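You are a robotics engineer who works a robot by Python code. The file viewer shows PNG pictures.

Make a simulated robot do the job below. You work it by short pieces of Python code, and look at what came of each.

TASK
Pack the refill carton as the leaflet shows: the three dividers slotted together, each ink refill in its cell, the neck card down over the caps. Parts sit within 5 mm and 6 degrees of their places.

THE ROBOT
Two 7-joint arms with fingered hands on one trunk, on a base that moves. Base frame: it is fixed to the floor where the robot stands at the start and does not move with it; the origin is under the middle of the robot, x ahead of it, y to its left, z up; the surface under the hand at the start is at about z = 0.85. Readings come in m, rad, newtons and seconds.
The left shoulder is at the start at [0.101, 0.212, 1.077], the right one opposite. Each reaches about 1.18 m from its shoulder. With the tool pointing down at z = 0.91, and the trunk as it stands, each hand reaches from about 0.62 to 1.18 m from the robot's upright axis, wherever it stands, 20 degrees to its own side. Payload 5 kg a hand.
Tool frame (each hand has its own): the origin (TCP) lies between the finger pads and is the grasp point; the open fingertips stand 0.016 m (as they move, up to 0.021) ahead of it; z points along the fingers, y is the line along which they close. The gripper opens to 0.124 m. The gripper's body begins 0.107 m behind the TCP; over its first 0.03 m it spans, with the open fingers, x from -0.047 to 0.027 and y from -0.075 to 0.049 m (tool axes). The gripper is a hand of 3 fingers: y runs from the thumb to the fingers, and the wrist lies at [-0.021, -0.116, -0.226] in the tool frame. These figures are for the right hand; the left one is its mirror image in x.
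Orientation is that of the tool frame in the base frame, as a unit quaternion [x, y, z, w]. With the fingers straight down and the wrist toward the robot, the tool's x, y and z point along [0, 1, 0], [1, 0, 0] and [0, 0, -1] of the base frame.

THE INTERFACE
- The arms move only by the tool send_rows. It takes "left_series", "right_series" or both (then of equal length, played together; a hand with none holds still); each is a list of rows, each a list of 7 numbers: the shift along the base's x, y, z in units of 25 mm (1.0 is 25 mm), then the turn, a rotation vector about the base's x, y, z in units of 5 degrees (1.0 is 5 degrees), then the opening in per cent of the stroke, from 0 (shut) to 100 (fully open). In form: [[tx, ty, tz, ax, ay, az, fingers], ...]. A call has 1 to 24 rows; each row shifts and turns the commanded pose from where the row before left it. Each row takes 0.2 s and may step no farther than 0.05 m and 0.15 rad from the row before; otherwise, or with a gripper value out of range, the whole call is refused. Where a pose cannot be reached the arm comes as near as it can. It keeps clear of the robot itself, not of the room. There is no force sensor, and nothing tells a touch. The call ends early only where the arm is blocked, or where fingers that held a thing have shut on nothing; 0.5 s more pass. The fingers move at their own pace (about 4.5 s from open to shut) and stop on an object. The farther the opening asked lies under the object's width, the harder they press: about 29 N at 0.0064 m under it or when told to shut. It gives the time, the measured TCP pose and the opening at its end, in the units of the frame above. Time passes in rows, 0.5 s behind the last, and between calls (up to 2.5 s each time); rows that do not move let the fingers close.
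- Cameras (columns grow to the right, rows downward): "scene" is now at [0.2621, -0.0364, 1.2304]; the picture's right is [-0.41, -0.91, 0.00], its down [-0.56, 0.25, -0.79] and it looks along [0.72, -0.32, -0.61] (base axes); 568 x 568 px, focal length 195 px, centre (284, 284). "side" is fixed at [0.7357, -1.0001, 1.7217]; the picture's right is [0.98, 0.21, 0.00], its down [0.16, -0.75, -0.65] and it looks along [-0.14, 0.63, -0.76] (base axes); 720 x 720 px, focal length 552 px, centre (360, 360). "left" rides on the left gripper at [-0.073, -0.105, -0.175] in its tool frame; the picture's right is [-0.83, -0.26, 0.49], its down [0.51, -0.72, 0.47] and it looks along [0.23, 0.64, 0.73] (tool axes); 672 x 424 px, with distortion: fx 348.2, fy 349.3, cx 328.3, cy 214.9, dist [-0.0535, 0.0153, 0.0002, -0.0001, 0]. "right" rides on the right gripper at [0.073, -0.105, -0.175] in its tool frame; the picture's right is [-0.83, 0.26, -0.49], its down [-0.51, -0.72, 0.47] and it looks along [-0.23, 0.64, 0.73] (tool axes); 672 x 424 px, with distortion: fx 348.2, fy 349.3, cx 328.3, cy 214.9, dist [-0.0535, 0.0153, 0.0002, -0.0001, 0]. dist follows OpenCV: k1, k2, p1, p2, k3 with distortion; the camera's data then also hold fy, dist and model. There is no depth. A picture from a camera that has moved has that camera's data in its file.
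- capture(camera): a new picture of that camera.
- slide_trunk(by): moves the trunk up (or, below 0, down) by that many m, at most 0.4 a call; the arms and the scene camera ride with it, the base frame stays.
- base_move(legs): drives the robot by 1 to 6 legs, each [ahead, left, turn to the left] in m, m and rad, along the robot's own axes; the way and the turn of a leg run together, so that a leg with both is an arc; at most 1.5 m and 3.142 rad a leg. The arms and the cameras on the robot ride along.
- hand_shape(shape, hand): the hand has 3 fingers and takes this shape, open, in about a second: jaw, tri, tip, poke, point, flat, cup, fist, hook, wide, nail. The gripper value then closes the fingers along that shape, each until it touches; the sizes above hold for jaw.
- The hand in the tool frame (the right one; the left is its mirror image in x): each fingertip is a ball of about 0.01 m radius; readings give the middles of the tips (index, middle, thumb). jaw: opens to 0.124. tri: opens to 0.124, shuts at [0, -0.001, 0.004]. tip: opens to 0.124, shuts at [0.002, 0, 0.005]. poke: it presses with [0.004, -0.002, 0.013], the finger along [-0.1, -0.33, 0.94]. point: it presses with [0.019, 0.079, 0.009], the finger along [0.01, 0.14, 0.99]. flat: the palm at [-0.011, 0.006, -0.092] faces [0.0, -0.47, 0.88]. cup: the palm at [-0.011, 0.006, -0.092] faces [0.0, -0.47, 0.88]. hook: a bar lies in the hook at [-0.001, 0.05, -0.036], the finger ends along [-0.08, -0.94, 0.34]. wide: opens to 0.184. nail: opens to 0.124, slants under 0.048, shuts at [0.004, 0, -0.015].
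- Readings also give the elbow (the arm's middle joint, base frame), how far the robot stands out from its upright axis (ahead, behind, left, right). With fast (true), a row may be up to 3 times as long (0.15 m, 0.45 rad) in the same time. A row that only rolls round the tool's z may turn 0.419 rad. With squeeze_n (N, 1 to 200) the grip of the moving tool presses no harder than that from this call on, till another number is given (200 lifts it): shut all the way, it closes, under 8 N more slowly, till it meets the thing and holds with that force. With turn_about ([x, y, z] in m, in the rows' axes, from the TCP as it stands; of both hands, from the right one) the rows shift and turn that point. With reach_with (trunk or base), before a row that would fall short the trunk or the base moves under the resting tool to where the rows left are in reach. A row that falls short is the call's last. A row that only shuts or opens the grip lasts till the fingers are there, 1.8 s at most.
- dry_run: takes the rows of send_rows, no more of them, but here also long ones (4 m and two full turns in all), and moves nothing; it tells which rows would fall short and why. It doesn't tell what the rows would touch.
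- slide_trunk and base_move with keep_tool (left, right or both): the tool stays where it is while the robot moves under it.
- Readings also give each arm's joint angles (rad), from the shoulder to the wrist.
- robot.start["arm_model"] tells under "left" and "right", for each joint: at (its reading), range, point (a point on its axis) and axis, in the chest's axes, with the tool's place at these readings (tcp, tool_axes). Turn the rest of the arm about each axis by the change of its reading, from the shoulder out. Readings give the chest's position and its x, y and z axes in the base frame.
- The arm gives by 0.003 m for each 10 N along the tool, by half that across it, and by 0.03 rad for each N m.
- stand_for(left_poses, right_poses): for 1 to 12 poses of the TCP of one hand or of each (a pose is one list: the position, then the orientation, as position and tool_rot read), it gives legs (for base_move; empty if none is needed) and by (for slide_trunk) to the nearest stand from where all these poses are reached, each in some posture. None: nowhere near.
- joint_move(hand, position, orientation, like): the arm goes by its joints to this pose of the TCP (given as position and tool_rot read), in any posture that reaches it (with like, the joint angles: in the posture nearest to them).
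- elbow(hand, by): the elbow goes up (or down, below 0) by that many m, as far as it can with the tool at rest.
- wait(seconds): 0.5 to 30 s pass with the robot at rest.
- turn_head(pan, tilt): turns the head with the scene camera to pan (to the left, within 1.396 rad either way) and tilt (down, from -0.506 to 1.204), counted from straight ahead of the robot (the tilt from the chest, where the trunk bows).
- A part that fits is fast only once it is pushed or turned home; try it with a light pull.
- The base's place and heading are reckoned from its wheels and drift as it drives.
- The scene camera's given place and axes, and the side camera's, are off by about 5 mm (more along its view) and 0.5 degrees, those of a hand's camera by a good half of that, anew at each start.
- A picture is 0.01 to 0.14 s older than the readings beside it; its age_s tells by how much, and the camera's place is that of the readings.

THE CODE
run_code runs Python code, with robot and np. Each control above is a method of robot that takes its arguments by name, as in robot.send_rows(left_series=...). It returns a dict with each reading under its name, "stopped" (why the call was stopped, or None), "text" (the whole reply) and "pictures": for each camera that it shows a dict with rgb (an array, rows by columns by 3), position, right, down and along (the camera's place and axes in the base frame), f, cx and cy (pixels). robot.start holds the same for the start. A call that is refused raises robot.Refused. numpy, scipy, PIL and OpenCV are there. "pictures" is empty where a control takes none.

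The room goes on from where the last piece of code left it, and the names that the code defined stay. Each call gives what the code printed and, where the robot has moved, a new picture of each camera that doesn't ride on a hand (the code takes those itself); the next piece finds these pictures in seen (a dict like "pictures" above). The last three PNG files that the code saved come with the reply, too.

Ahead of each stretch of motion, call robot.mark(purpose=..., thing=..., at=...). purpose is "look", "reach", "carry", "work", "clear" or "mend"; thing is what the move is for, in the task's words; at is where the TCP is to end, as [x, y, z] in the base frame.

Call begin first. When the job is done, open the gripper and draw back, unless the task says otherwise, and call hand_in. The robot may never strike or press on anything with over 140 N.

Request:
begin()

```text
The code runs in /workdir/runs/start0.
t: 0.0
left_position: [0.8114, -0.144, 1.1173]
left_tool_rot: [0.707, 0.707, 0.0, -0.001]
left_opening: 0.1237
left_shape: jaw
left_fingertips: [[-0.0089, 0.0713, 0.0042], [0.0152, 0.0716, 0.0056], [0.0006, -0.0717, 0.0021]]
left_joint angles: [2.419, 0.194, -1.278, 1.463, -2.023, 1.71, -1.969]
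left_elbow: [0.5656, 0.2684, 1.1848]
right_position: [0.5766, -0.6445, 1.1686]
right_tool_rot: [0.707, 0.707, 0.001, 0.0]
right_opening: 0.1236
right_shape: jaw
right_fingertips: [[0.0086, 0.0711, 0.0042], [-0.0156, 0.0713, 0.0049], [-0.0003, -0.0713, 0.0016]]
right_joint angles: [0.822, 2.56, -0.534, 1.703, -0.288, 0.756, 2.606]
right_elbow: [0.06, -0.4905, 1.466]
trunk travel left (down, up): [-0.266, 0.298]
robot x, y, heading: [-0.0047, 0.0022, 0.002]
stands out: [0.908, 0.298, 0.354, 0.731]
chest position: [0.0847, 0.0004, 1.0889]
chest axes: [[0.8027, 0.0, -0.5963], [0.0, 1.0, 0.0], [0.5963, 0.0, 0.8027]]
head pan, tilt: [-0.419, 0.656]
at 0 s; pictures: scene, side
```

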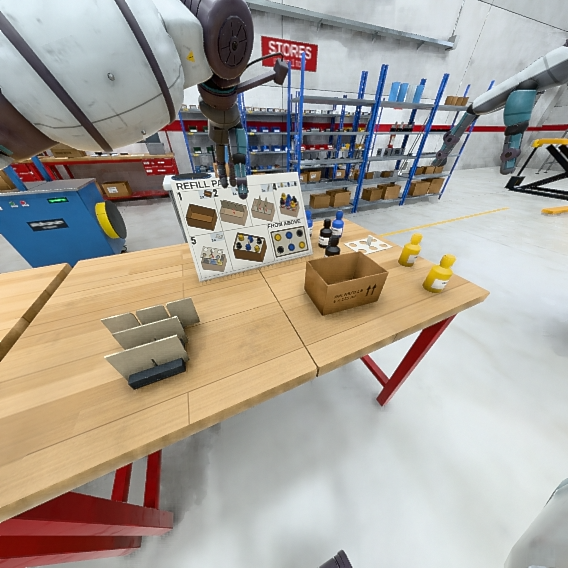

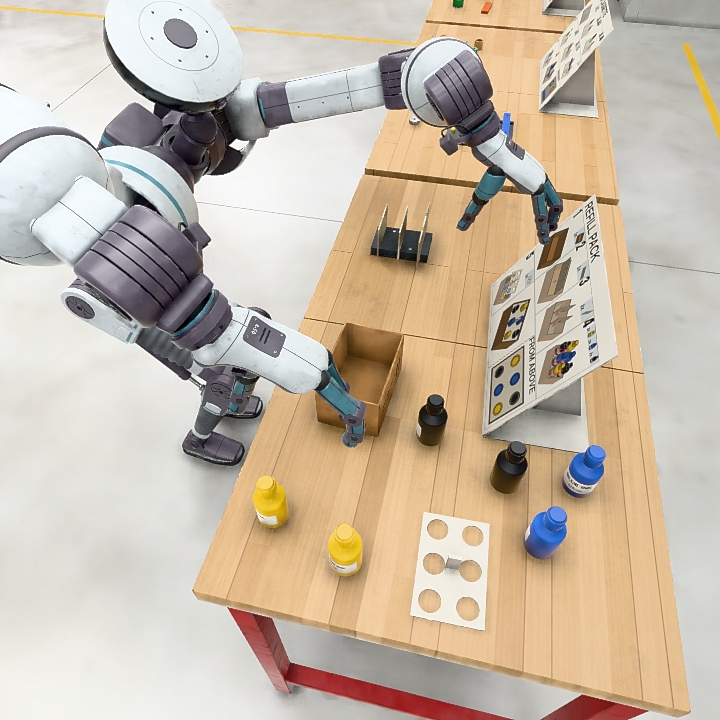

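```python
from PIL import Image
import cv2, os
print(robot.start.keys())
print(robot.start['arm_model'])
P={}
for c in ['scene','side','left','right']:
    r=robot.capture(camera=c)
    P[c]=r['pictures'][c]
    print(c,{k:v for k,v in P[c].items() if k!='rgb'})
def save(img,name,box=None,s=1):
    im=Image.fromarray(img)
    if box: im=im.crop(box)
    if s!=1: im=im.resize((int(im.width*s),int(im.height*s)),Image.LANCZOS)
    im.save(name)
save(P['left']['rgb'],'l.png',s=2)
save(P['right']['rgb'],'r.png',s=2)
save(P['scene']['rgb'],'s.png',(160,160,330,290),s=7)
print(os.getcwd())
```

```text
dict_keys(['stopped', 'text', 't', 'left_position', 'left_tool_rot', 'left_opening', 'left_shape', 'left_fingertips', 'left_joint angles', 'left_elbow', 'right_position', 'right_tool_rot', 'right_opening', 'right_shape', 'right_fingertips', 'right_joint angles', 'right_elbow', 'trunk travel left (down, up)', 'robot x, y, heading', 'stands out', 'chest position', 'chest axes', 'head pan, tilt', 'pictures', 'arm_model'])
{'left': {'at': [2.41903, 0.19286, -1.27706, 1.46241, -2.02249, 1.71025, -1.96786], 'range': [[-1.15192, 2.96706], [-0.40143, 2.56563], [-2.56563, 2.56563], [0.03491, 2.51327], [-2.86234, 2.86234], [-2.00713, 2.00713], [-3.00197, 3.00197]], 'point': [[0.02, 0.1279, 0.0], [0.02, 0.2117, 0.0], [0.1131, 0.2392, 0.1057], [0.327, 0.2697, 0.364], [0.347, 0.1512, 0.4465], [0.3395, -0.1231, 0.5687], [0.3922, -0.1231, 0.5532]], 'axis': [[0.0, -1.0, 0.0], [-0.7502, 0.0, 0.6612], [-0.649, -0.1917, -0.7363], [0.7548, -0.2841, -0.5913], [0.0251, 0.9132, -0.4068], [0.2603, 0.3869, 0.8846], [-0.9593, -0.0001, 0.2823]], 'slides': [False, False, False, False, False, False, False], 'tcp': [0.5669, -0.1444, 0.4567], 'tool_axes': [[-0.0001, 1.0, -0.0002], [0.8028, 0.0002, 0.5963], [0.5963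, -0.0001, -0.8028]]}, 'right': {'at': [0.8217, 2.56005, -0.53477, 1.70292, -0.28868, 0.75555, 2.60647], 'range': [[-1.15192, 2.96706], [-0.40143, 2.56563], [-2.56563, 2.56563], [0.03491, 2.51327], [-2.86234, 2.86234], [-2.00713, 2.00713], [-3.00197, 3.00197]], 'point': [[0.02, -0.128, 0.0], [0.02, -0.2117, 0.0], [-0.0678, -0.2906, 0.0816], [-0.2444, -0.4898, 0.288], [-0.1402, -0.5608, 0.3613], [0.1194, -0.6659, 0.4696], [0.1722, -0.6659, 0.4541]], 'axis': [[0.0, -1.0, 0.0], [-0.6809, 0.0, -0.7324], [-0.612, -0.5494, 0.569], [0.0008, 0.7189, 0.6951], [0.8646, -0.3498, 0.3608], [0.1438, 0.8602, 0.4893], [0.9595, -0.0001, -0.2818]], 'slides': [False, False, False, False, False, False, False], 'tcp': [0.3469, -0.6446, 0.3577], 'tool_axes': [[0.0001, 1.0, 0.0], [0.8025, -0.0001, 0.5967], [0.5967, -0.0001, -0.8025]]}}
scene {'position': array([ 0.2621, -0.0364,  1.2304]), 'right': array([-0.4074, -0.9132,  0.    ]), 'down': array([-0.5567,  0.2483, -0.7927]), 'along': array([ 0.7239, -0.323 , -0.6096]), 'f': 194.6, 'cx': 284.0, 'cy': 284.0, 'age_s': 0.041}
side {'position': array([ 0.7357, -1.0001,  1.7217]), 'right': array([0.9772, 0.2123, 0.    ]), 'down': array([ 0.162 , -0.7458, -0.6461]), 'along': array([-0.1372,  0.6314, -0.7632]), 'f': 551.8, 'cx': 360.0, 'cy': 360.0, 'age_s': 0.05}
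left {'position': array([ 0.7074, -0.2172,  1.2923]), 'right': array([-0.2619, -0.8297, -0.493 ]), 'down': array([-0.7216,  0.5075, -0.4709]), 'along': array([ 0.6408,  0.2325, -0.7316]), 'f': 348.2, 'cx': 328.3, 'cy': 214.9, 'fy': 349.3, 'dist': array([-0.0535,  0.0153,  0.0002, -0.0001,  0.    ]), 'model': 'radial', 'age_s': 0.035}
right {'position': array([ 0.4704, -0.571 ,  1.3443]), 'right': array([ 0.2622, -0.8298,  0.4926]), 'down': array([-0.7208, -0.5078, -0.4717]), 'along': array([ 0.6416, -0.2313, -0.7313]), 'f': 348.2, 'cx': 328.3, 'cy': 214.9, 'fy': 349.3, 'dist': array([-0.0535,  0.0153,  0.0002, -0.0001,  0.    ]), 'model': 'radial', 'age_s': 0.025}
/workdir/runs/start0
at 0 s; pictures: l.png, r.png, s.png
```

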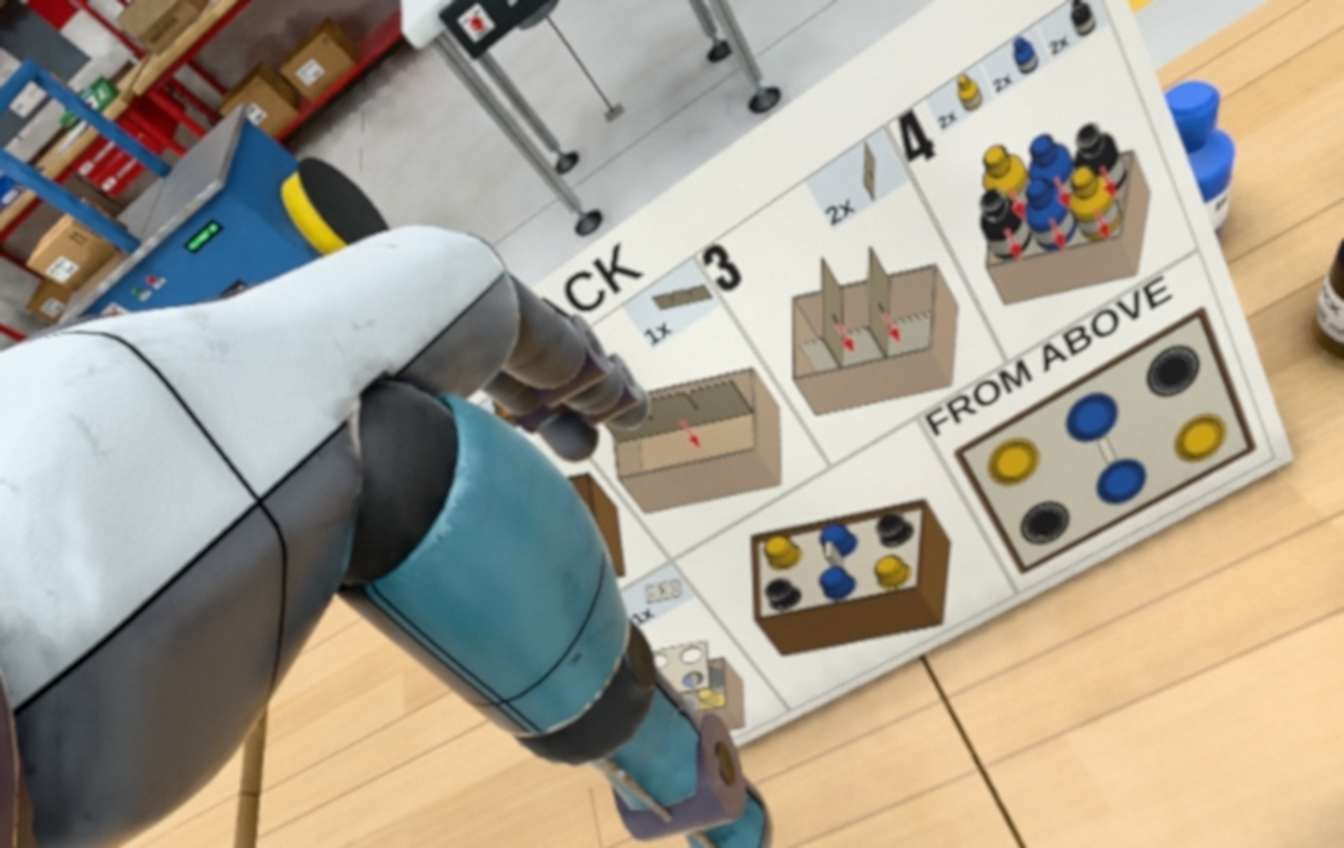

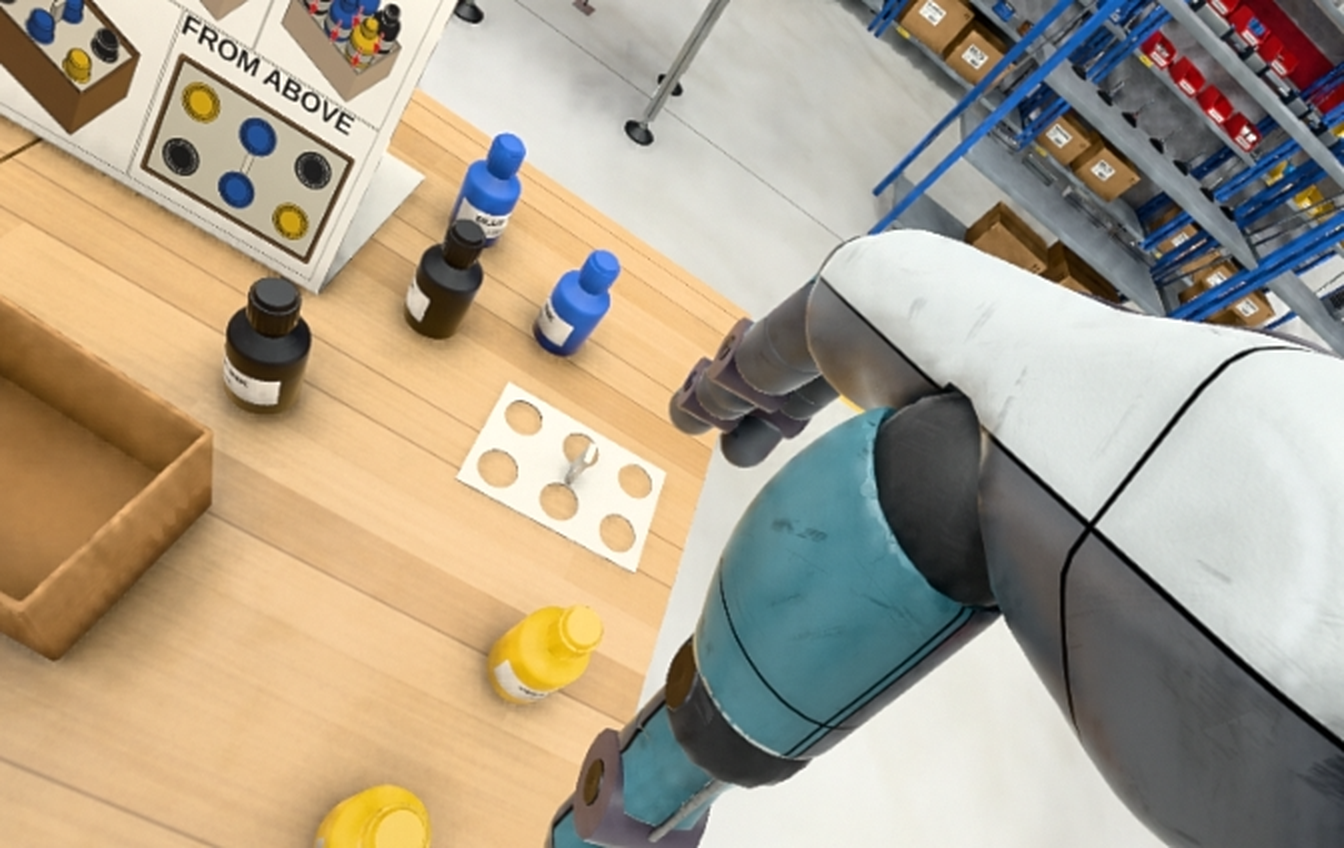

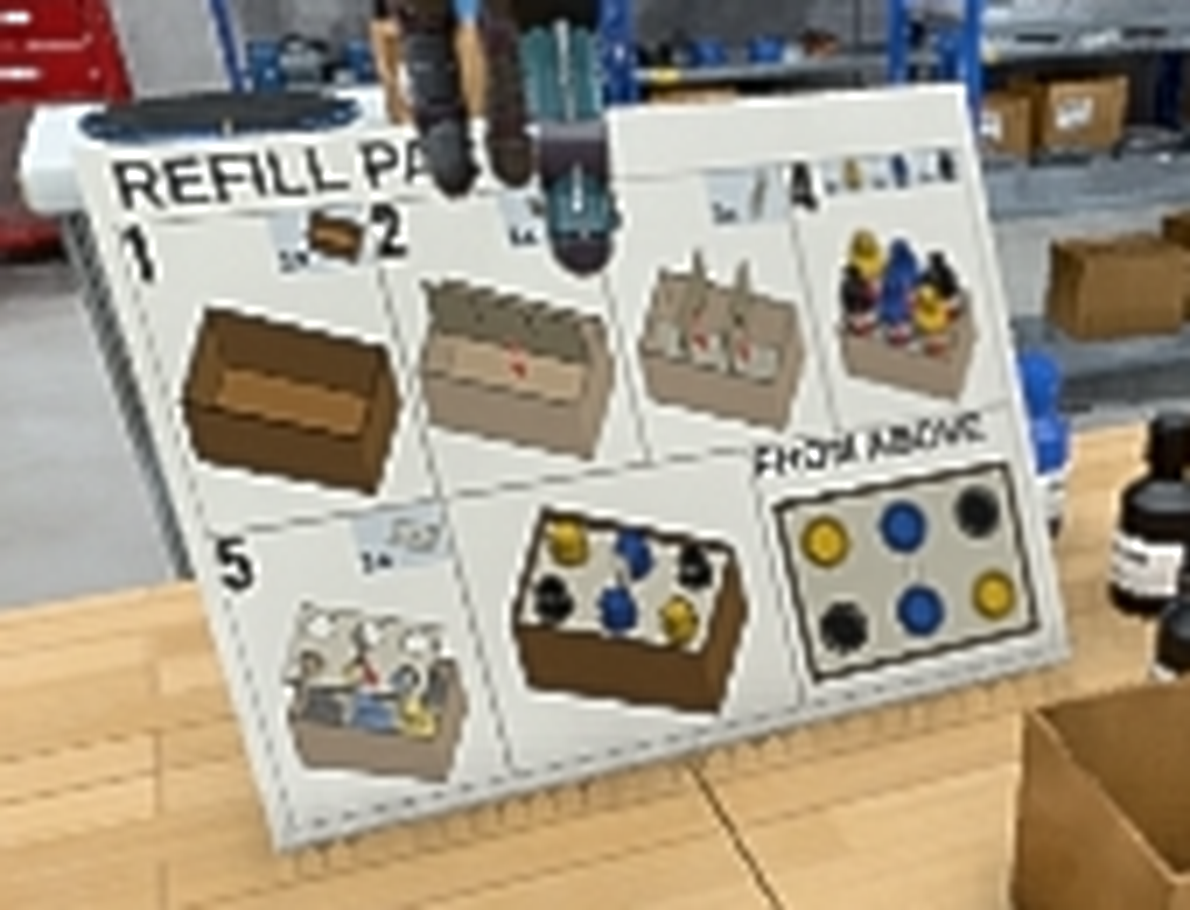

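```python
def avg(c,n=6):
    ims=[robot.capture(camera=c)['pictures'][c] for _ in range(n)]
    d=dict(ims[0]); d['rgb']=np.clip(np.mean([i['rgb'].astype(float) for i in ims],0)+.5,0,255).astype(np.uint8)
    return d
for c in ['scene','side','left','right']: P[c]=avg(c,8)
P0=dict(P)
save(P['scene']['rgb'],'a.png',(90,285,210,400),s=9)
save(P['side']['rgb'],'b.png',(355,190,455,280),s=11)
save(P['side']['rgb'],'c.png',(400,500,510,640),s=7)
```

```text
at 0 s; pictures: a.png, b.png, c.png
```

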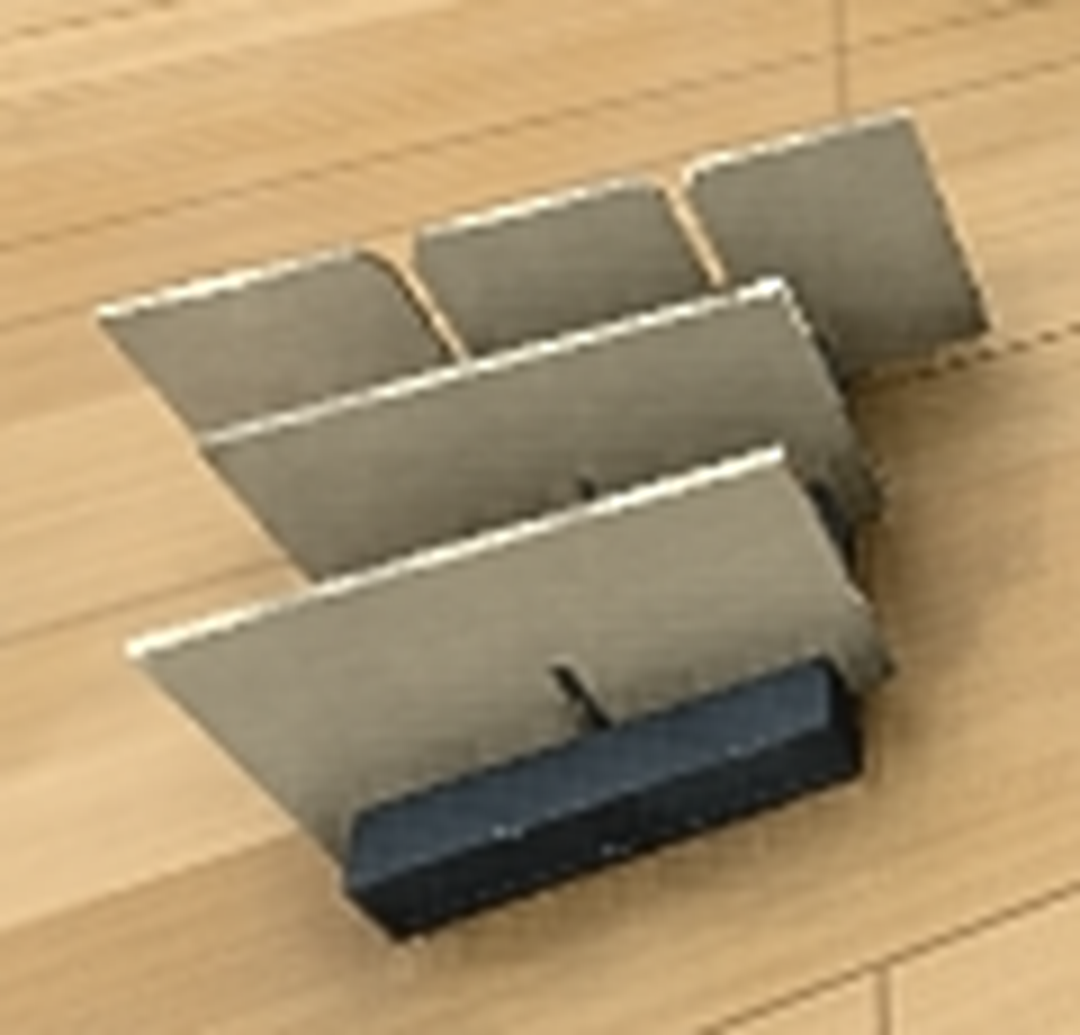

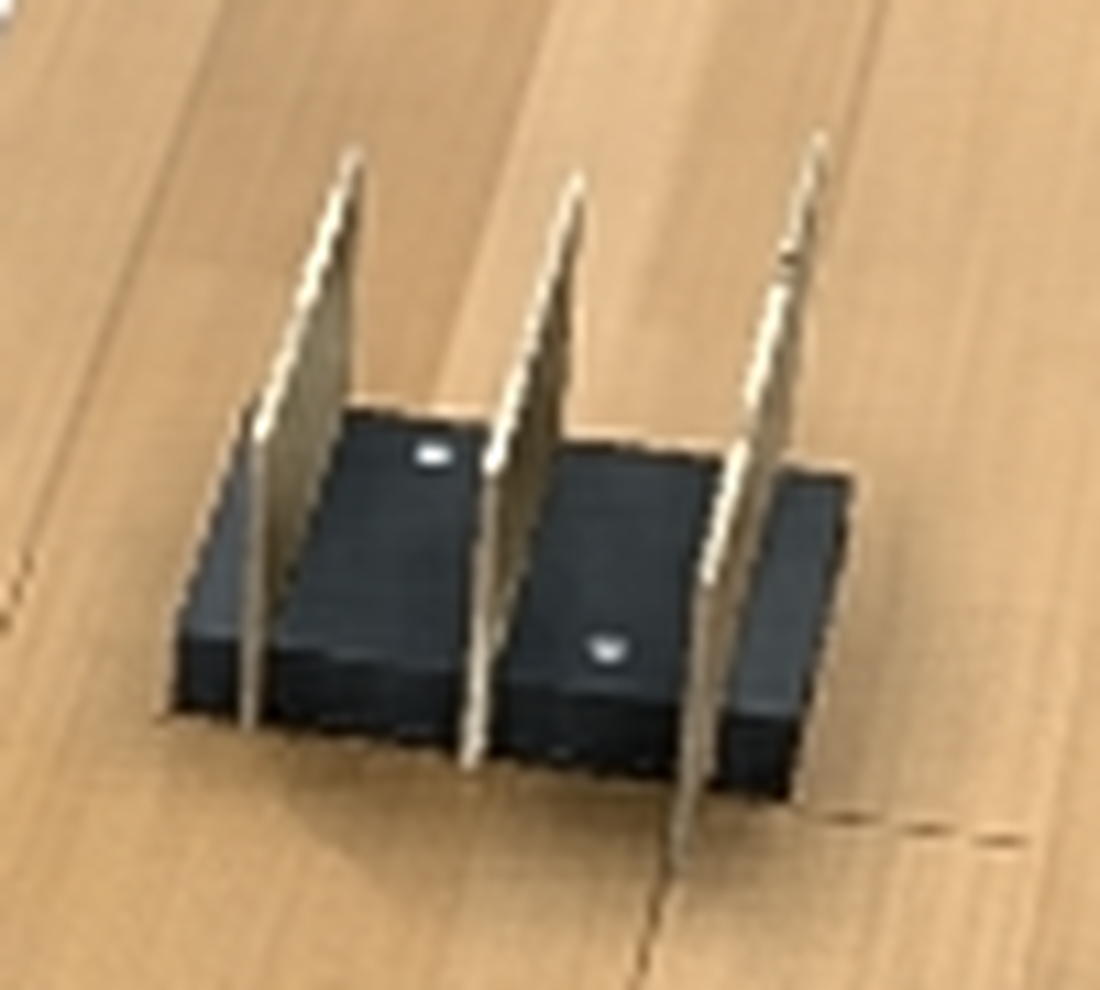

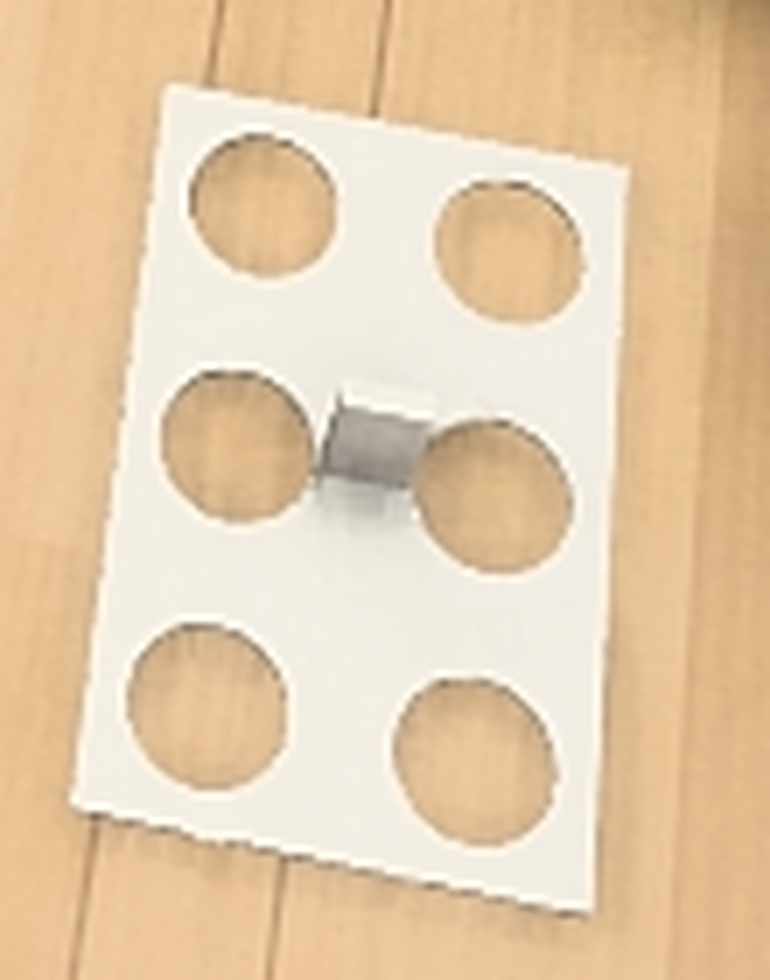

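```python
def zoom(p,box,s,name,pts=None,grid=10):
    from PIL import ImageDraw
    im=Image.fromarray(p['rgb']).crop(box); im=im.resize((int(im.width*s),int(im.height*s)),Image.BICUBIC)
    d=ImageDraw.Draw(im)
    if grid:
        for x in range((box[0]//grid+1)*grid,box[2],grid):
            d.line([((x-box[0])*s,0),((x-box[0])*s,8)],fill=(255,0,0)); d.text(((x-box[0])*s+2,8),str(x),fill=(255,0,0))
        for y in range((box[1]//grid+1)*grid,box[3],grid):
            d.line([(0,(y-box[1])*s),(8,(y-box[1])*s)],fill=(255,0,0)); d.text((10,(y-box[1])*s-5),str(y),fill=(255,0,0))
    if pts is not None:
        for q in pts:
            q=np.array(q)
            if q.ndim==1:
                x=(q[0]-box[0])*s;y=(q[1]-box[1])*s
                d.ellipse([x-3,y-3,x+3,y+3],outline=(255,0,255))
            else:
                d.line([((a[0]-box[0])*s,(a[1]-box[1])*s) for a in q],fill=(0,255,0))
    im.save(name)
zoom(P['scene'],(295,240,405,325),10,'a.png')
zoom(P['side'],(305,310,415,450),7,'b.png')
zoom(P['right'],(0,130,170,345),5,'c.png')
```

```text
at 0 s; pictures: a.png, b.png, c.png
```

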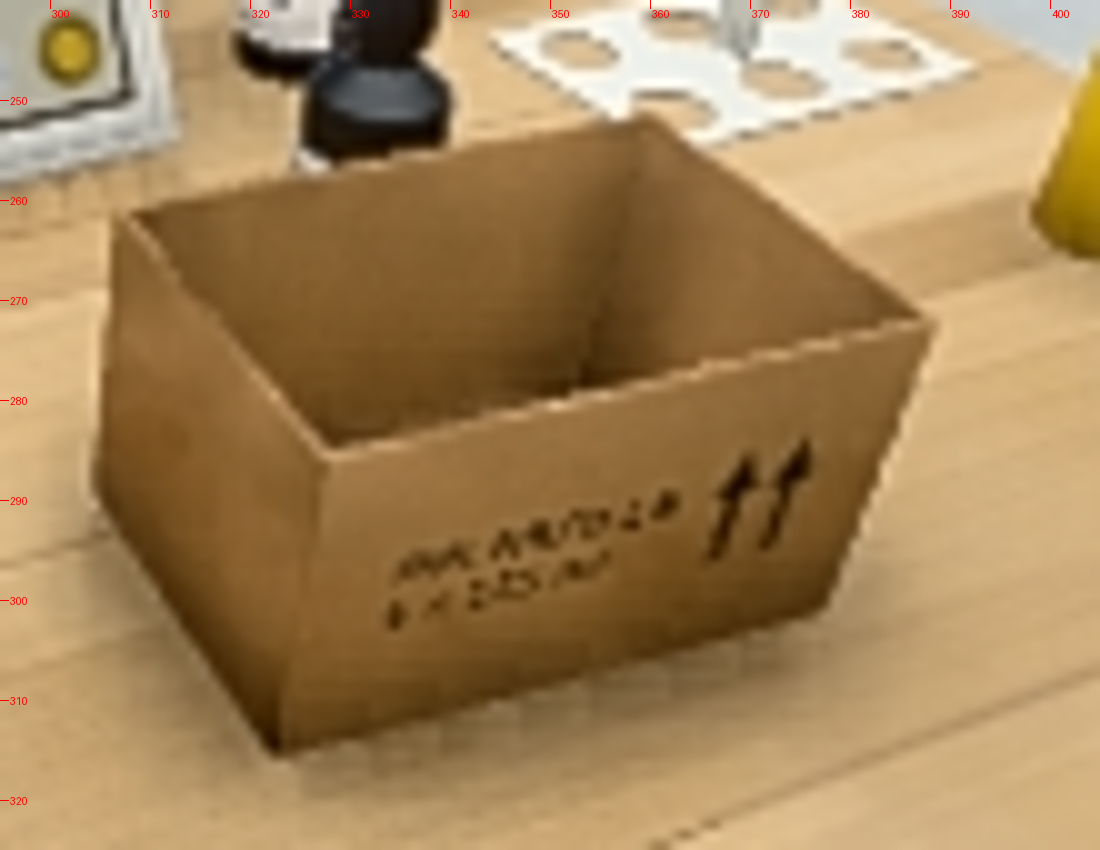

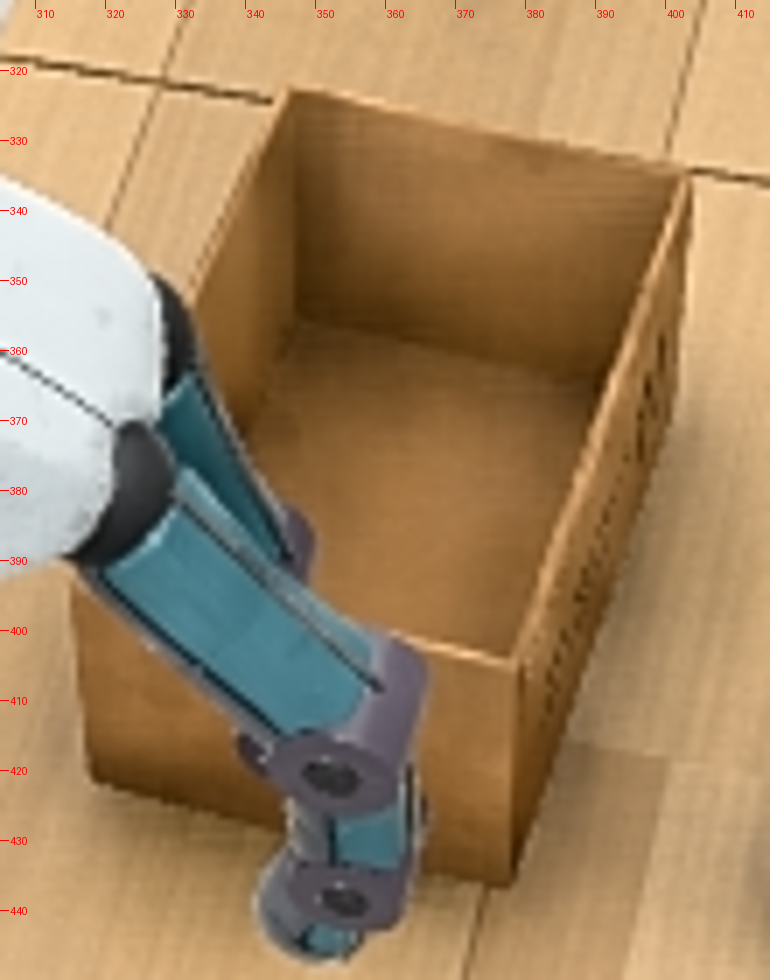

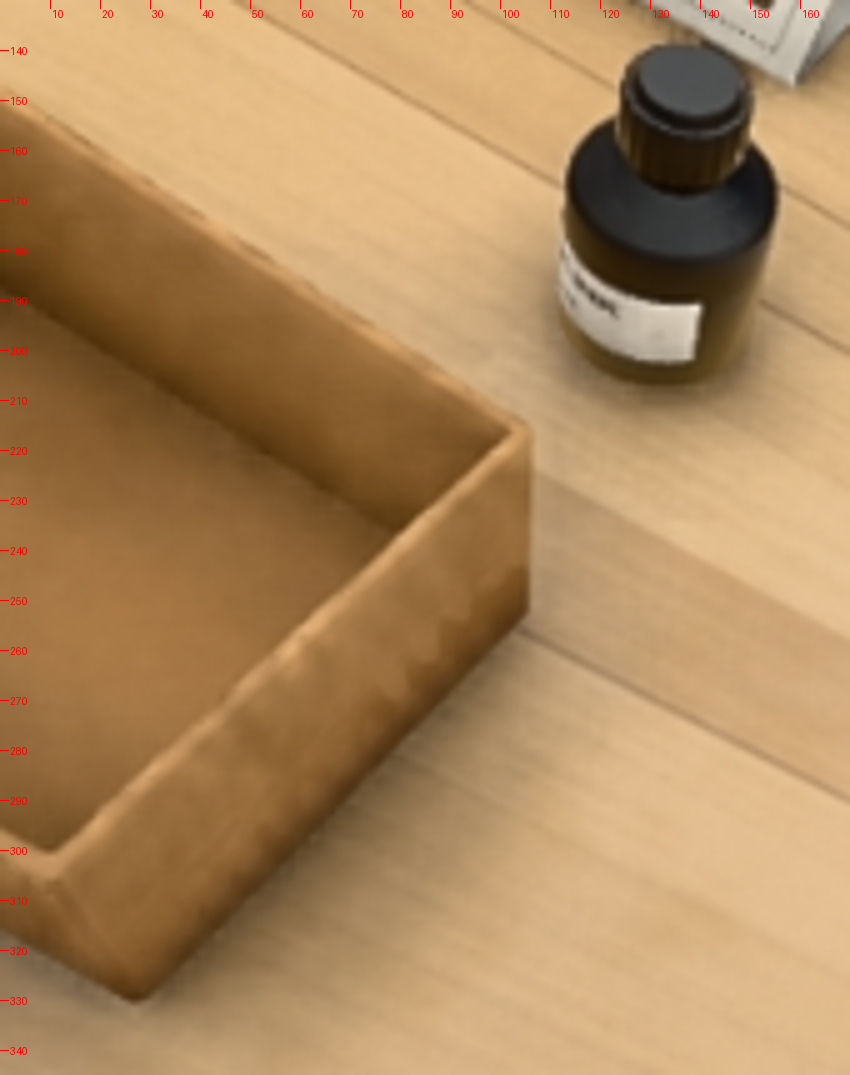

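```python
from scipy.spatial.transform import Rotation as Rot
from scipy.optimize import least_squares
np.set_printoptions(precision=4,suppress=True,linewidth=150)
def camR(p):
    M=np.array([p['right'],p['down'],p['along']]).T
    u,s,vt=np.linalg.svd(M); return u@vt
CORR={c:np.zeros(6) for c in ['scene','side','left','right']}
def campose(p,corr=None):
    if corr is None: corr=CORR[p['name']]
    R=camR(p); return np.array(p['position'])+R@corr[:3], R@Rot.from_rotvec(corr[3:]).as_matrix()
def proj(p,X,corr=None):
    o,R=campose(p,corr); X=np.array(X,float); c=(X-o)@R
    x=c[...,0]/c[...,2]; y=c[...,1]/c[...,2]
    if 'dist' in p:
        k1,k2,p1,p2,k3=p['dist']; r2=x*x+y*y; g=1+k1*r2+k2*r2*r2+k3*r2**3
        x,y=x*g+2*p1*x*y+p2*(r2+2*x*x), y*g+p1*(r2+2*y*y)+2*p2*x*y
    return np.stack([p['cx']+p['f']*x,p['cy']+p.get('fy',p['f'])*y],-1)
def ray(p,uv,corr=None):
    o,R=campose(p,corr)
    if 'dist' in p:
        K=np.array([[p['f'],0,p['cx']],[0,p['fy'],p['cy']],[0,0,1]])
        x,y=cv2.undistortPointsIter(np.array([[uv]],float),K,np.array(p['dist']),None,None,(3,50,1e-9))[0,0]
    else: x=(uv[0]-p['cx'])/p['f']; y=(uv[1]-p['cy'])/p['f']
    d=R@np.array([x,y,1]); return o,d/np.linalg.norm(d)
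def onz(p,uv,z):
    o,d=ray(p,uv); return o+d*(z-o[2])/d[2]
def tri(obs):
    A=np.zeros((3,3));b=np.zeros(3)
    for p,uv in obs:
        o,d=ray(p,uv);M=np.eye(3)-np.outer(d,d);A+=M;b+=M@o
    X=np.linalg.solve(A,b); return X,[np.round(proj(p,X)-uv,1) for p,uv in obs]
for c in P: P[c]['name']=c
_avg=avg
def avg(c,n=6):
    d=_avg(c,n); d['name']=c; return d
zoom(P['scene'],(300,200,470,305),7,'a.png')
zoom(P['side'],(240,380,620,640),3.5,'b.png',grid=20)
zoom(P['right'],(100,55,350,424),3.5,'c.png',grid=20)
```

```text
at 0 s; pictures: a.png, b.png, c.png
```

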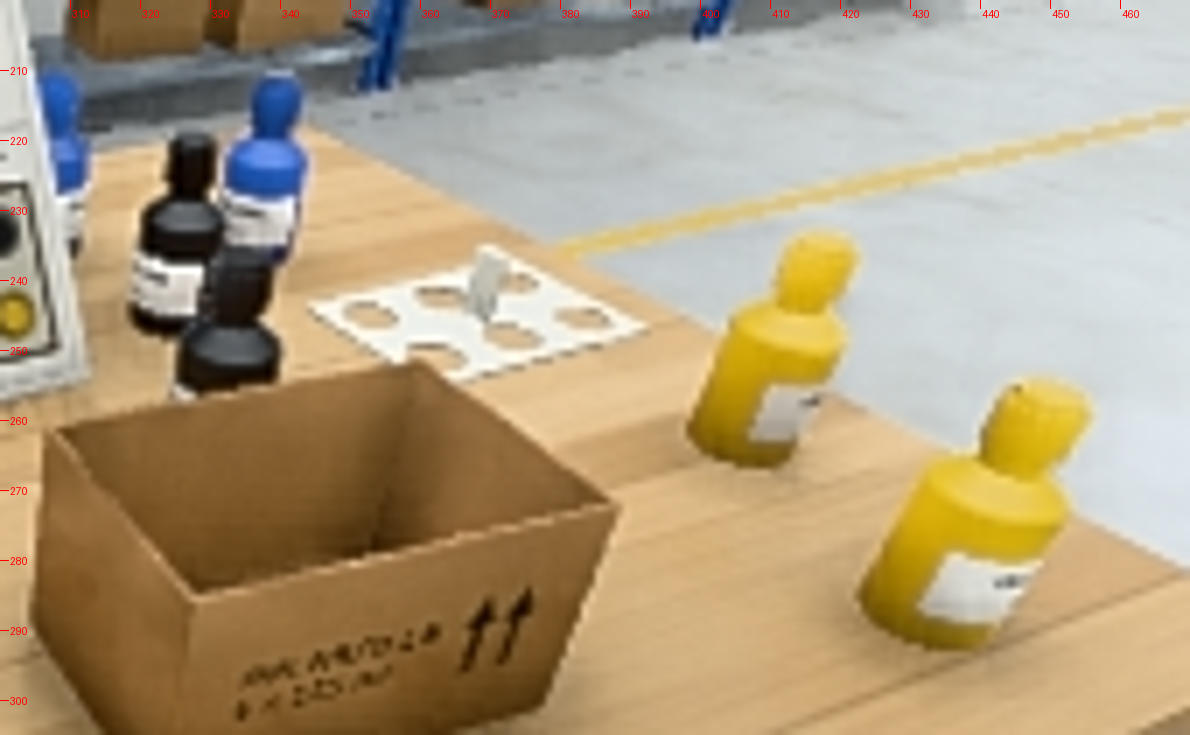

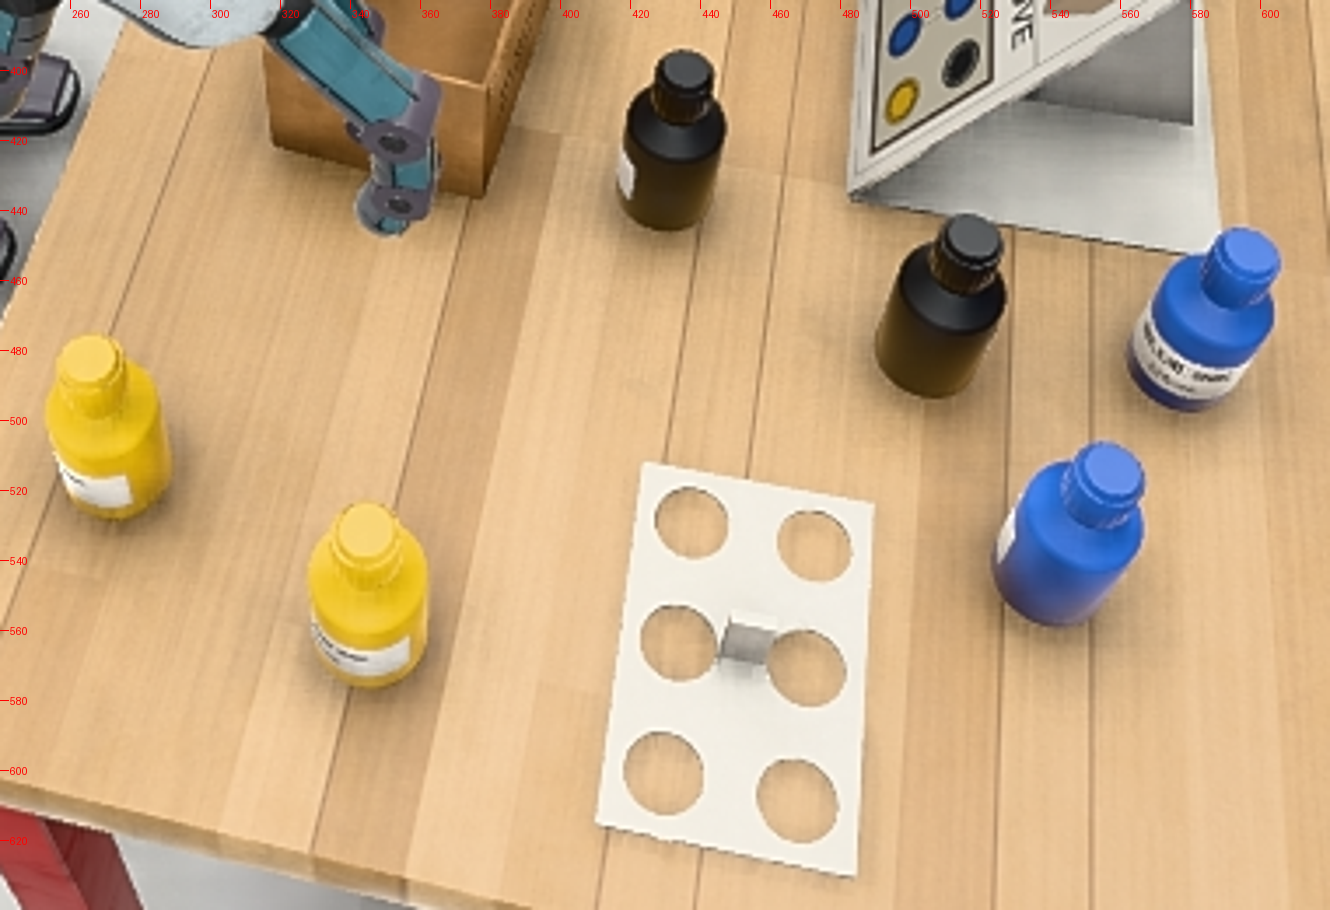

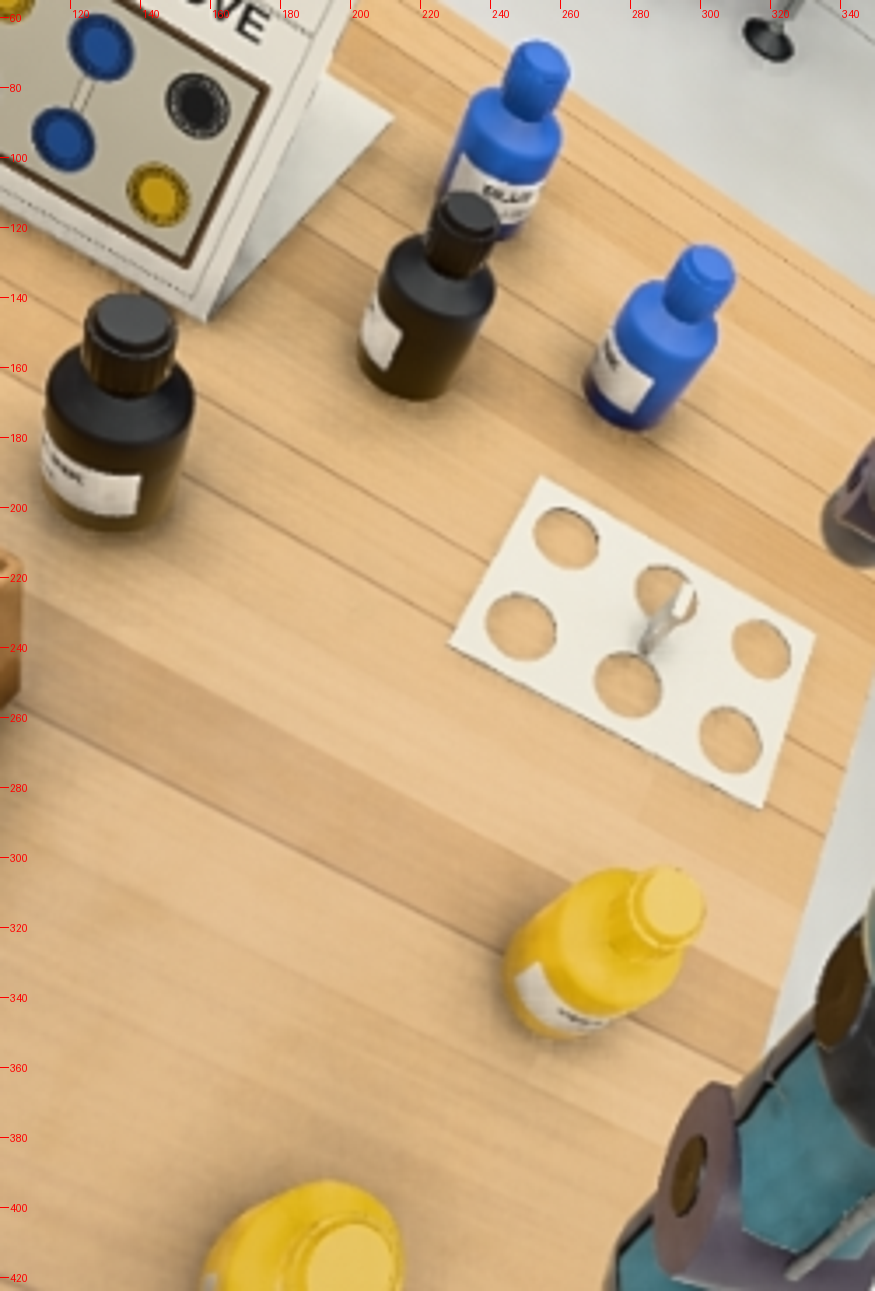

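```python
def Z(o,s): return lambda x,y:(o[0]+x/s,o[1]+y/s)
OBS=[]  # (pointname, pic, uv, sigma)
def add(n,p,uv,sg=0.5): OBS.append((n,p,np.array(uv,float),sg))
sc,sd,lf,rt=P0['scene'],P0['side'],P0['left'],P0['right']
z=Z((295,240),10)
for n,q in dict(ctPP=(113,213),ctPM=(652,113),ctMM=(937,321),ctMP=(326,464),cbPP=(95,495),cbMP=(274,759),cbMM=(828,608)).items(): add(n,sc,z(*q))
z=Z((305,310),7)
for n,q in dict(ctMP=(289,86),ctPP=(692,169),ctPM=(516,666),cbMM=(91,782),cbPM=(513,887)).items(): add(n,sd,z(*q))
z=Z((0,130),5)
for n,q in dict(ctPM=(533,428),cbPM=(529,612),cbMM=(137,1004)).items(): add(n,rt,z(*q),.7)
add('ctMM',rt,z(48,885),1.5)
z=Z((90,285),9)
for n,q in dict(d3P=(98,314),d3M=(910,110),d3Mb=(990,326),d2P=(200,440),d2M=(783,286),d2Mb=(885,515),d1P=(128,651),d1M=(782,453),d1Mb=(895,672)).items(): add(n,sc,z(*q),1 if n[-1]=='b' else .5)
z=Z((355,190),11)
for n,q in dict(d1P=(354,150),d1M=(260,438),d1Mb=(248,725),d2P=(578,174),d2M=(491,468),d2Mb=(470,768),d3P=(822,133),d3M=(708,580),d3Mb=(678,872)).items(): add(n,sd,z(*q),1 if n[-1]=='b' else .5)
nm=['Lty','Ltb','Ltk','Lbk','Lbb','Lby']
z=Z((0,0),2)
for n,q in zip(nm,[(1013,461),(1092,417),(1173,370),(1044,523),(1121,482),(1200,438)]): add(n,lf,z(*q))
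for n,q in zip(nm,[(201,101),(257,137),(313,171),(181,157),(236,189),(290,221)]): add(n,rt,z(*q))
z=Z((160,160),7)
for n,q in zip(nm,[(824,541),(901,526),(977,510),(843,627),(919,610),(993,594)]): add(n,sc,z(*q),.3)
z=Z((240,380),3.5)
for n,q in dict(Ltk=(960,62),Lby=(902,101),Lbb=(905,34),K1=(685,71),K2=(972,237),B1=(1110,467),B2=(1246,251),Y1=(90,358),Y2=(366,528),nMP=(643,462),nPP=(875,504),nPM=(857,876),nMM=(596,821),h1=(691,522),h2=(814,546),h3=(678,643),h5=(663,773),h6=(797,800),tab=(753,620)).items(): add(n,sd,z(*q))
z=Z((100,55),3.5)
for n,q in dict(K1=(131,319),K2=(469,211),B1=(707,264),B2=(541,57),Y1=(352,1269),Y2=(670,903),nMP=(449,644),nPP=(541,475),nPM=(816,635),nMM=(762,808),h1=(521,627),h2=(567,538),h3=(628,685),h5=(730,740),h6=(761,650),tab=(684,601)).items(): add(n,rt,z(*q))
z=Z((300,200),7)
for n,q in dict(K1=(243,255),K2=(193,137),B1=(278,77),Y1=(1045,398),Y2=(824,242),nPP=(306,307),nMM=(651,326),h2=(370,315),h3=(513,337),h5=(584,318),tab=(493,252)).items(): add(n,sc,z(*q),.7)
def bundle(OBS,extra=None,fixed={}):
    names=sorted({o[0] for o in OBS}-set(fixed)); cams=list(CORR)
    X0=[tri([(o[1],o[2]) for o in OBS if o[0]==n])[0] for n in names]
    def unpack(v): return {c:v[6*i:6*i+6] for i,c in enumerate(cams)},{**fixed,**{n:v[24+3*i:27+3*i] for i,n in enumerate(names)}}
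    def f(v):
        C,X=unpack(v); r=[]
        for n,p,uv,sg in OBS: r+=list((proj(p,X[n],C[p['name']])-uv)/sg)
        for c in cams:
            k=1 if c in('scene','side') else .6
            r+=list(C[c]/(k*np.array([.003,.003,.005,.005,.005,.005])))
        if extra: r+=extra(X)
        return np.array(r)
    s=least_squares(f,np.r_[np.concatenate([CORR[c] for c in cams]),np.ravel(X0)],loss='soft_l1',x_scale=1e-3)
    C,X=unpack(s.x); print('rms',np.sqrt(np.mean(s.fun**2)))
    return C,X
def same(X,ns,sg): 
    zz=np.array([X[n][2] for n in ns]); return list((zz-zz.mean())/sg)
def extra(X):
    return same(X,['K1','K2','B1','B2','Y1','Y2'],.0003)+same(X,['nMP','nPP','nPM','nMM','h1','h2','h3','h5','h6'],.0003)+same(X,['ctPP','ctPM','ctMM','ctMP'],.0003)+same(X,['d1P','d1M','d2P','d2M','d3P','d3M'],.0003)+[(X[n][2]-X['h3'][2]+.002)/.001 for n in ['cbMM','cbPM']]
O=[o for o in OBS if sum(q[0]==o[0] for q in OBS)>1]
C,X=bundle(O,extra)
for c in C: print(c,C[c])
for n in X: print(n,X[n],[np.round(proj(o[1],X[n],C[o[1]['name']])-o[2],1) for o in O if o[0]==n])
```

```text
rms 0.3817323669771179
scene [-0.001   0.0008  0.0039 -0.0054 -0.0035 -0.001 ]
side [-0.0003  0.0008 -0.0047  0.0021 -0.0028 -0.0022]
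left [ 0.0008 -0.0005 -0.0018  0.0009  0.0015 -0.0001]
right [-0.0013 -0.0006 -0.001   0.0026  0.0001  0.001 ]
B1 [ 0.9424 -0.5956  0.9595] [array([-0.2, -0. ]), array([ 0.3, -0.3]), array([-0.1,  1. ])]
B2 [ 1.0045 -0.4742  0.9595] [array([ 0.1, -0.4]), array([0.1, 0.4])]
K1 [ 0.7417 -0.4279  0.9595] [array([ 0.1, -0.5]), array([0.1, 0.2]), array([0.1, 0.4])]
K2 [ 0.8821 -0.4941  0.9595] [array([ 0. , -0.1]), array([0.1, 0. ]), array([-0. ,  0.4])]
Lbb [ 0.8552 -0.327   0.8903] [array([-0. , -0.2]), array([-0.2,  0.1]), array([0., 0.]), array([-0.1,  0. ])]
Lbk [ 0.8549 -0.2826  0.8896] [array([ 0.1, -0.1]), array([-0.1, -0. ]), array([-0. ,  0.1])]
Lby [ 0.8565 -0.3717  0.8901] [array([ 0., -0.]), array([0. , 0.1]), array([-0.1,  0. ]), array([ 0. , -0.1])]
Ltb [ 0.8775 -0.3267  0.9289] [array([-0.1,  0.2]), array([ 0.2, -0.1]), array([ 0.2, -0. ])]
Ltk [ 0.8787 -0.3713  0.9292] [array([0.3, 0.1]), array([-0.2, -0.6]), array([-0.1,  0.1]), array([0.2, 0.4])]
Lty [ 0.8768 -0.2822  0.9297] [array([-0.2,  0. ]), array([-0.1,  0.2]), array([ 0.1, -0.2])]
Y1 [ 0.508  -0.64    0.9595] [array([0.3, 0.3]), array([-0.2,  0. ]), array([ 0.7, -0.4])]
Y2 [ 0.6434 -0.6891  0.9595] [array([0. , 0.1]), array([-0.1, -0. ]), array([0.1, 0.2])]
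cbMM [ 0.5299 -0.4438  0.8491] [array([-0.3,  0.3]), array([-0.1, -0.4]), array([0.4, 0.2])]
cbPM [ 0.6481 -0.4535  0.8489] [array([-0.4,  0.3]), array([-0.1, -0.9])]
ctMM [ 0.5297 -0.4433  0.9485] [array([0.2, 0.2]), array([ 0., -1.])]
ctMP [ 0.5457 -0.2701  0.9484] [array([-0. , -0.4]), array([-0.2, -0.1])]
ctPM [ 0.6474 -0.4531  0.9485] [array([-0.2, -0.2]), array([0.2, 0.4]), array([-0.4,  0.3])]
ctPP [ 0.6615 -0.2779  0.9485] [array([-0.2, -0. ]), array([-0.1,  0.1])]
d1M [0.5472 0.0521 0.9364] [array([ 0.1, -0. ]), array([ 0. , -0.2])]
d1Mb [0.5464 0.0529 0.8577] [array([0., 0.]), array([ 0., -0.])]
d1P [0.5474 0.1616 0.9364] [array([0.1, 0.1]), array([ 0.1, -0.3])]
d2M [0.597  0.0518 0.9364] [array([-0. , -0.1]), array([-0.1, -0.1])]
d2Mb [0.5966 0.054  0.8534] [array([-0., -0.]), array([-0.,  0.])]
d2P [0.5985 0.1607 0.9365] [array([-0. ,  0.2]), array([0.1, 0.2])]
d3M [0.6479 0.0227 0.9364] [array([-0.2, -0. ]), array([-0. ,  0.3])]
d3Mb [0.6475 0.0237 0.8575] [array([-0.1, -0.1]), array([-0.1,  0.1])]
d3P [0.6489 0.1893 0.9364] [array([-0. , -0.1]), array([-0.1, -0. ])]
h1 [ 0.779  -0.6083  0.8509] [array([ 0. , -0.1]), array([0.1, 0.1])]
h2 [ 0.8367 -0.6075  0.8509] [array([ 0.1, -0.1]), array([0. , 0.2]), array([-0.2, -0.1])]
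h3 [ 0.7804 -0.6661  0.8509] [array([-0. , -0.2]), array([0.2, 0. ]), array([-0.2, -0.2])]
h5 [ 0.7815 -0.7236  0.8509] [array([ 0. , -0.1]), array([0.2, 0.1]), array([-0.1, -0.1])]
h6 [ 0.8389 -0.7224  0.8509] [array([-0.2, -0. ]), array([ 0.1, -0.3])]
nMM [ 0.7564 -0.7497  0.851 ] [array([0.1, 0.2]), array([-0.3,  0.1]), array([-0.4,  0. ])]
nMP [ 0.7526 -0.5834  0.8509] [array([ 0., -0.]), array([-0.,  0.])]
nPM [ 0.8662 -0.7478  0.851 ] [array([-0.2,  0.3]), array([-0.2, -0.5])]
nPP [ 0.8629 -0.5808  0.8509] [array([-0.,  0.]), array([-0., -0.]), array([-0.1, -0.3])]
tab [ 0.8089 -0.6656  0.8927] [array([0., 0.]), array([-0.1,  0. ]), array([ 0.2, -0.1])]
at 0 s; pictures: none, as the robot has not moved
```

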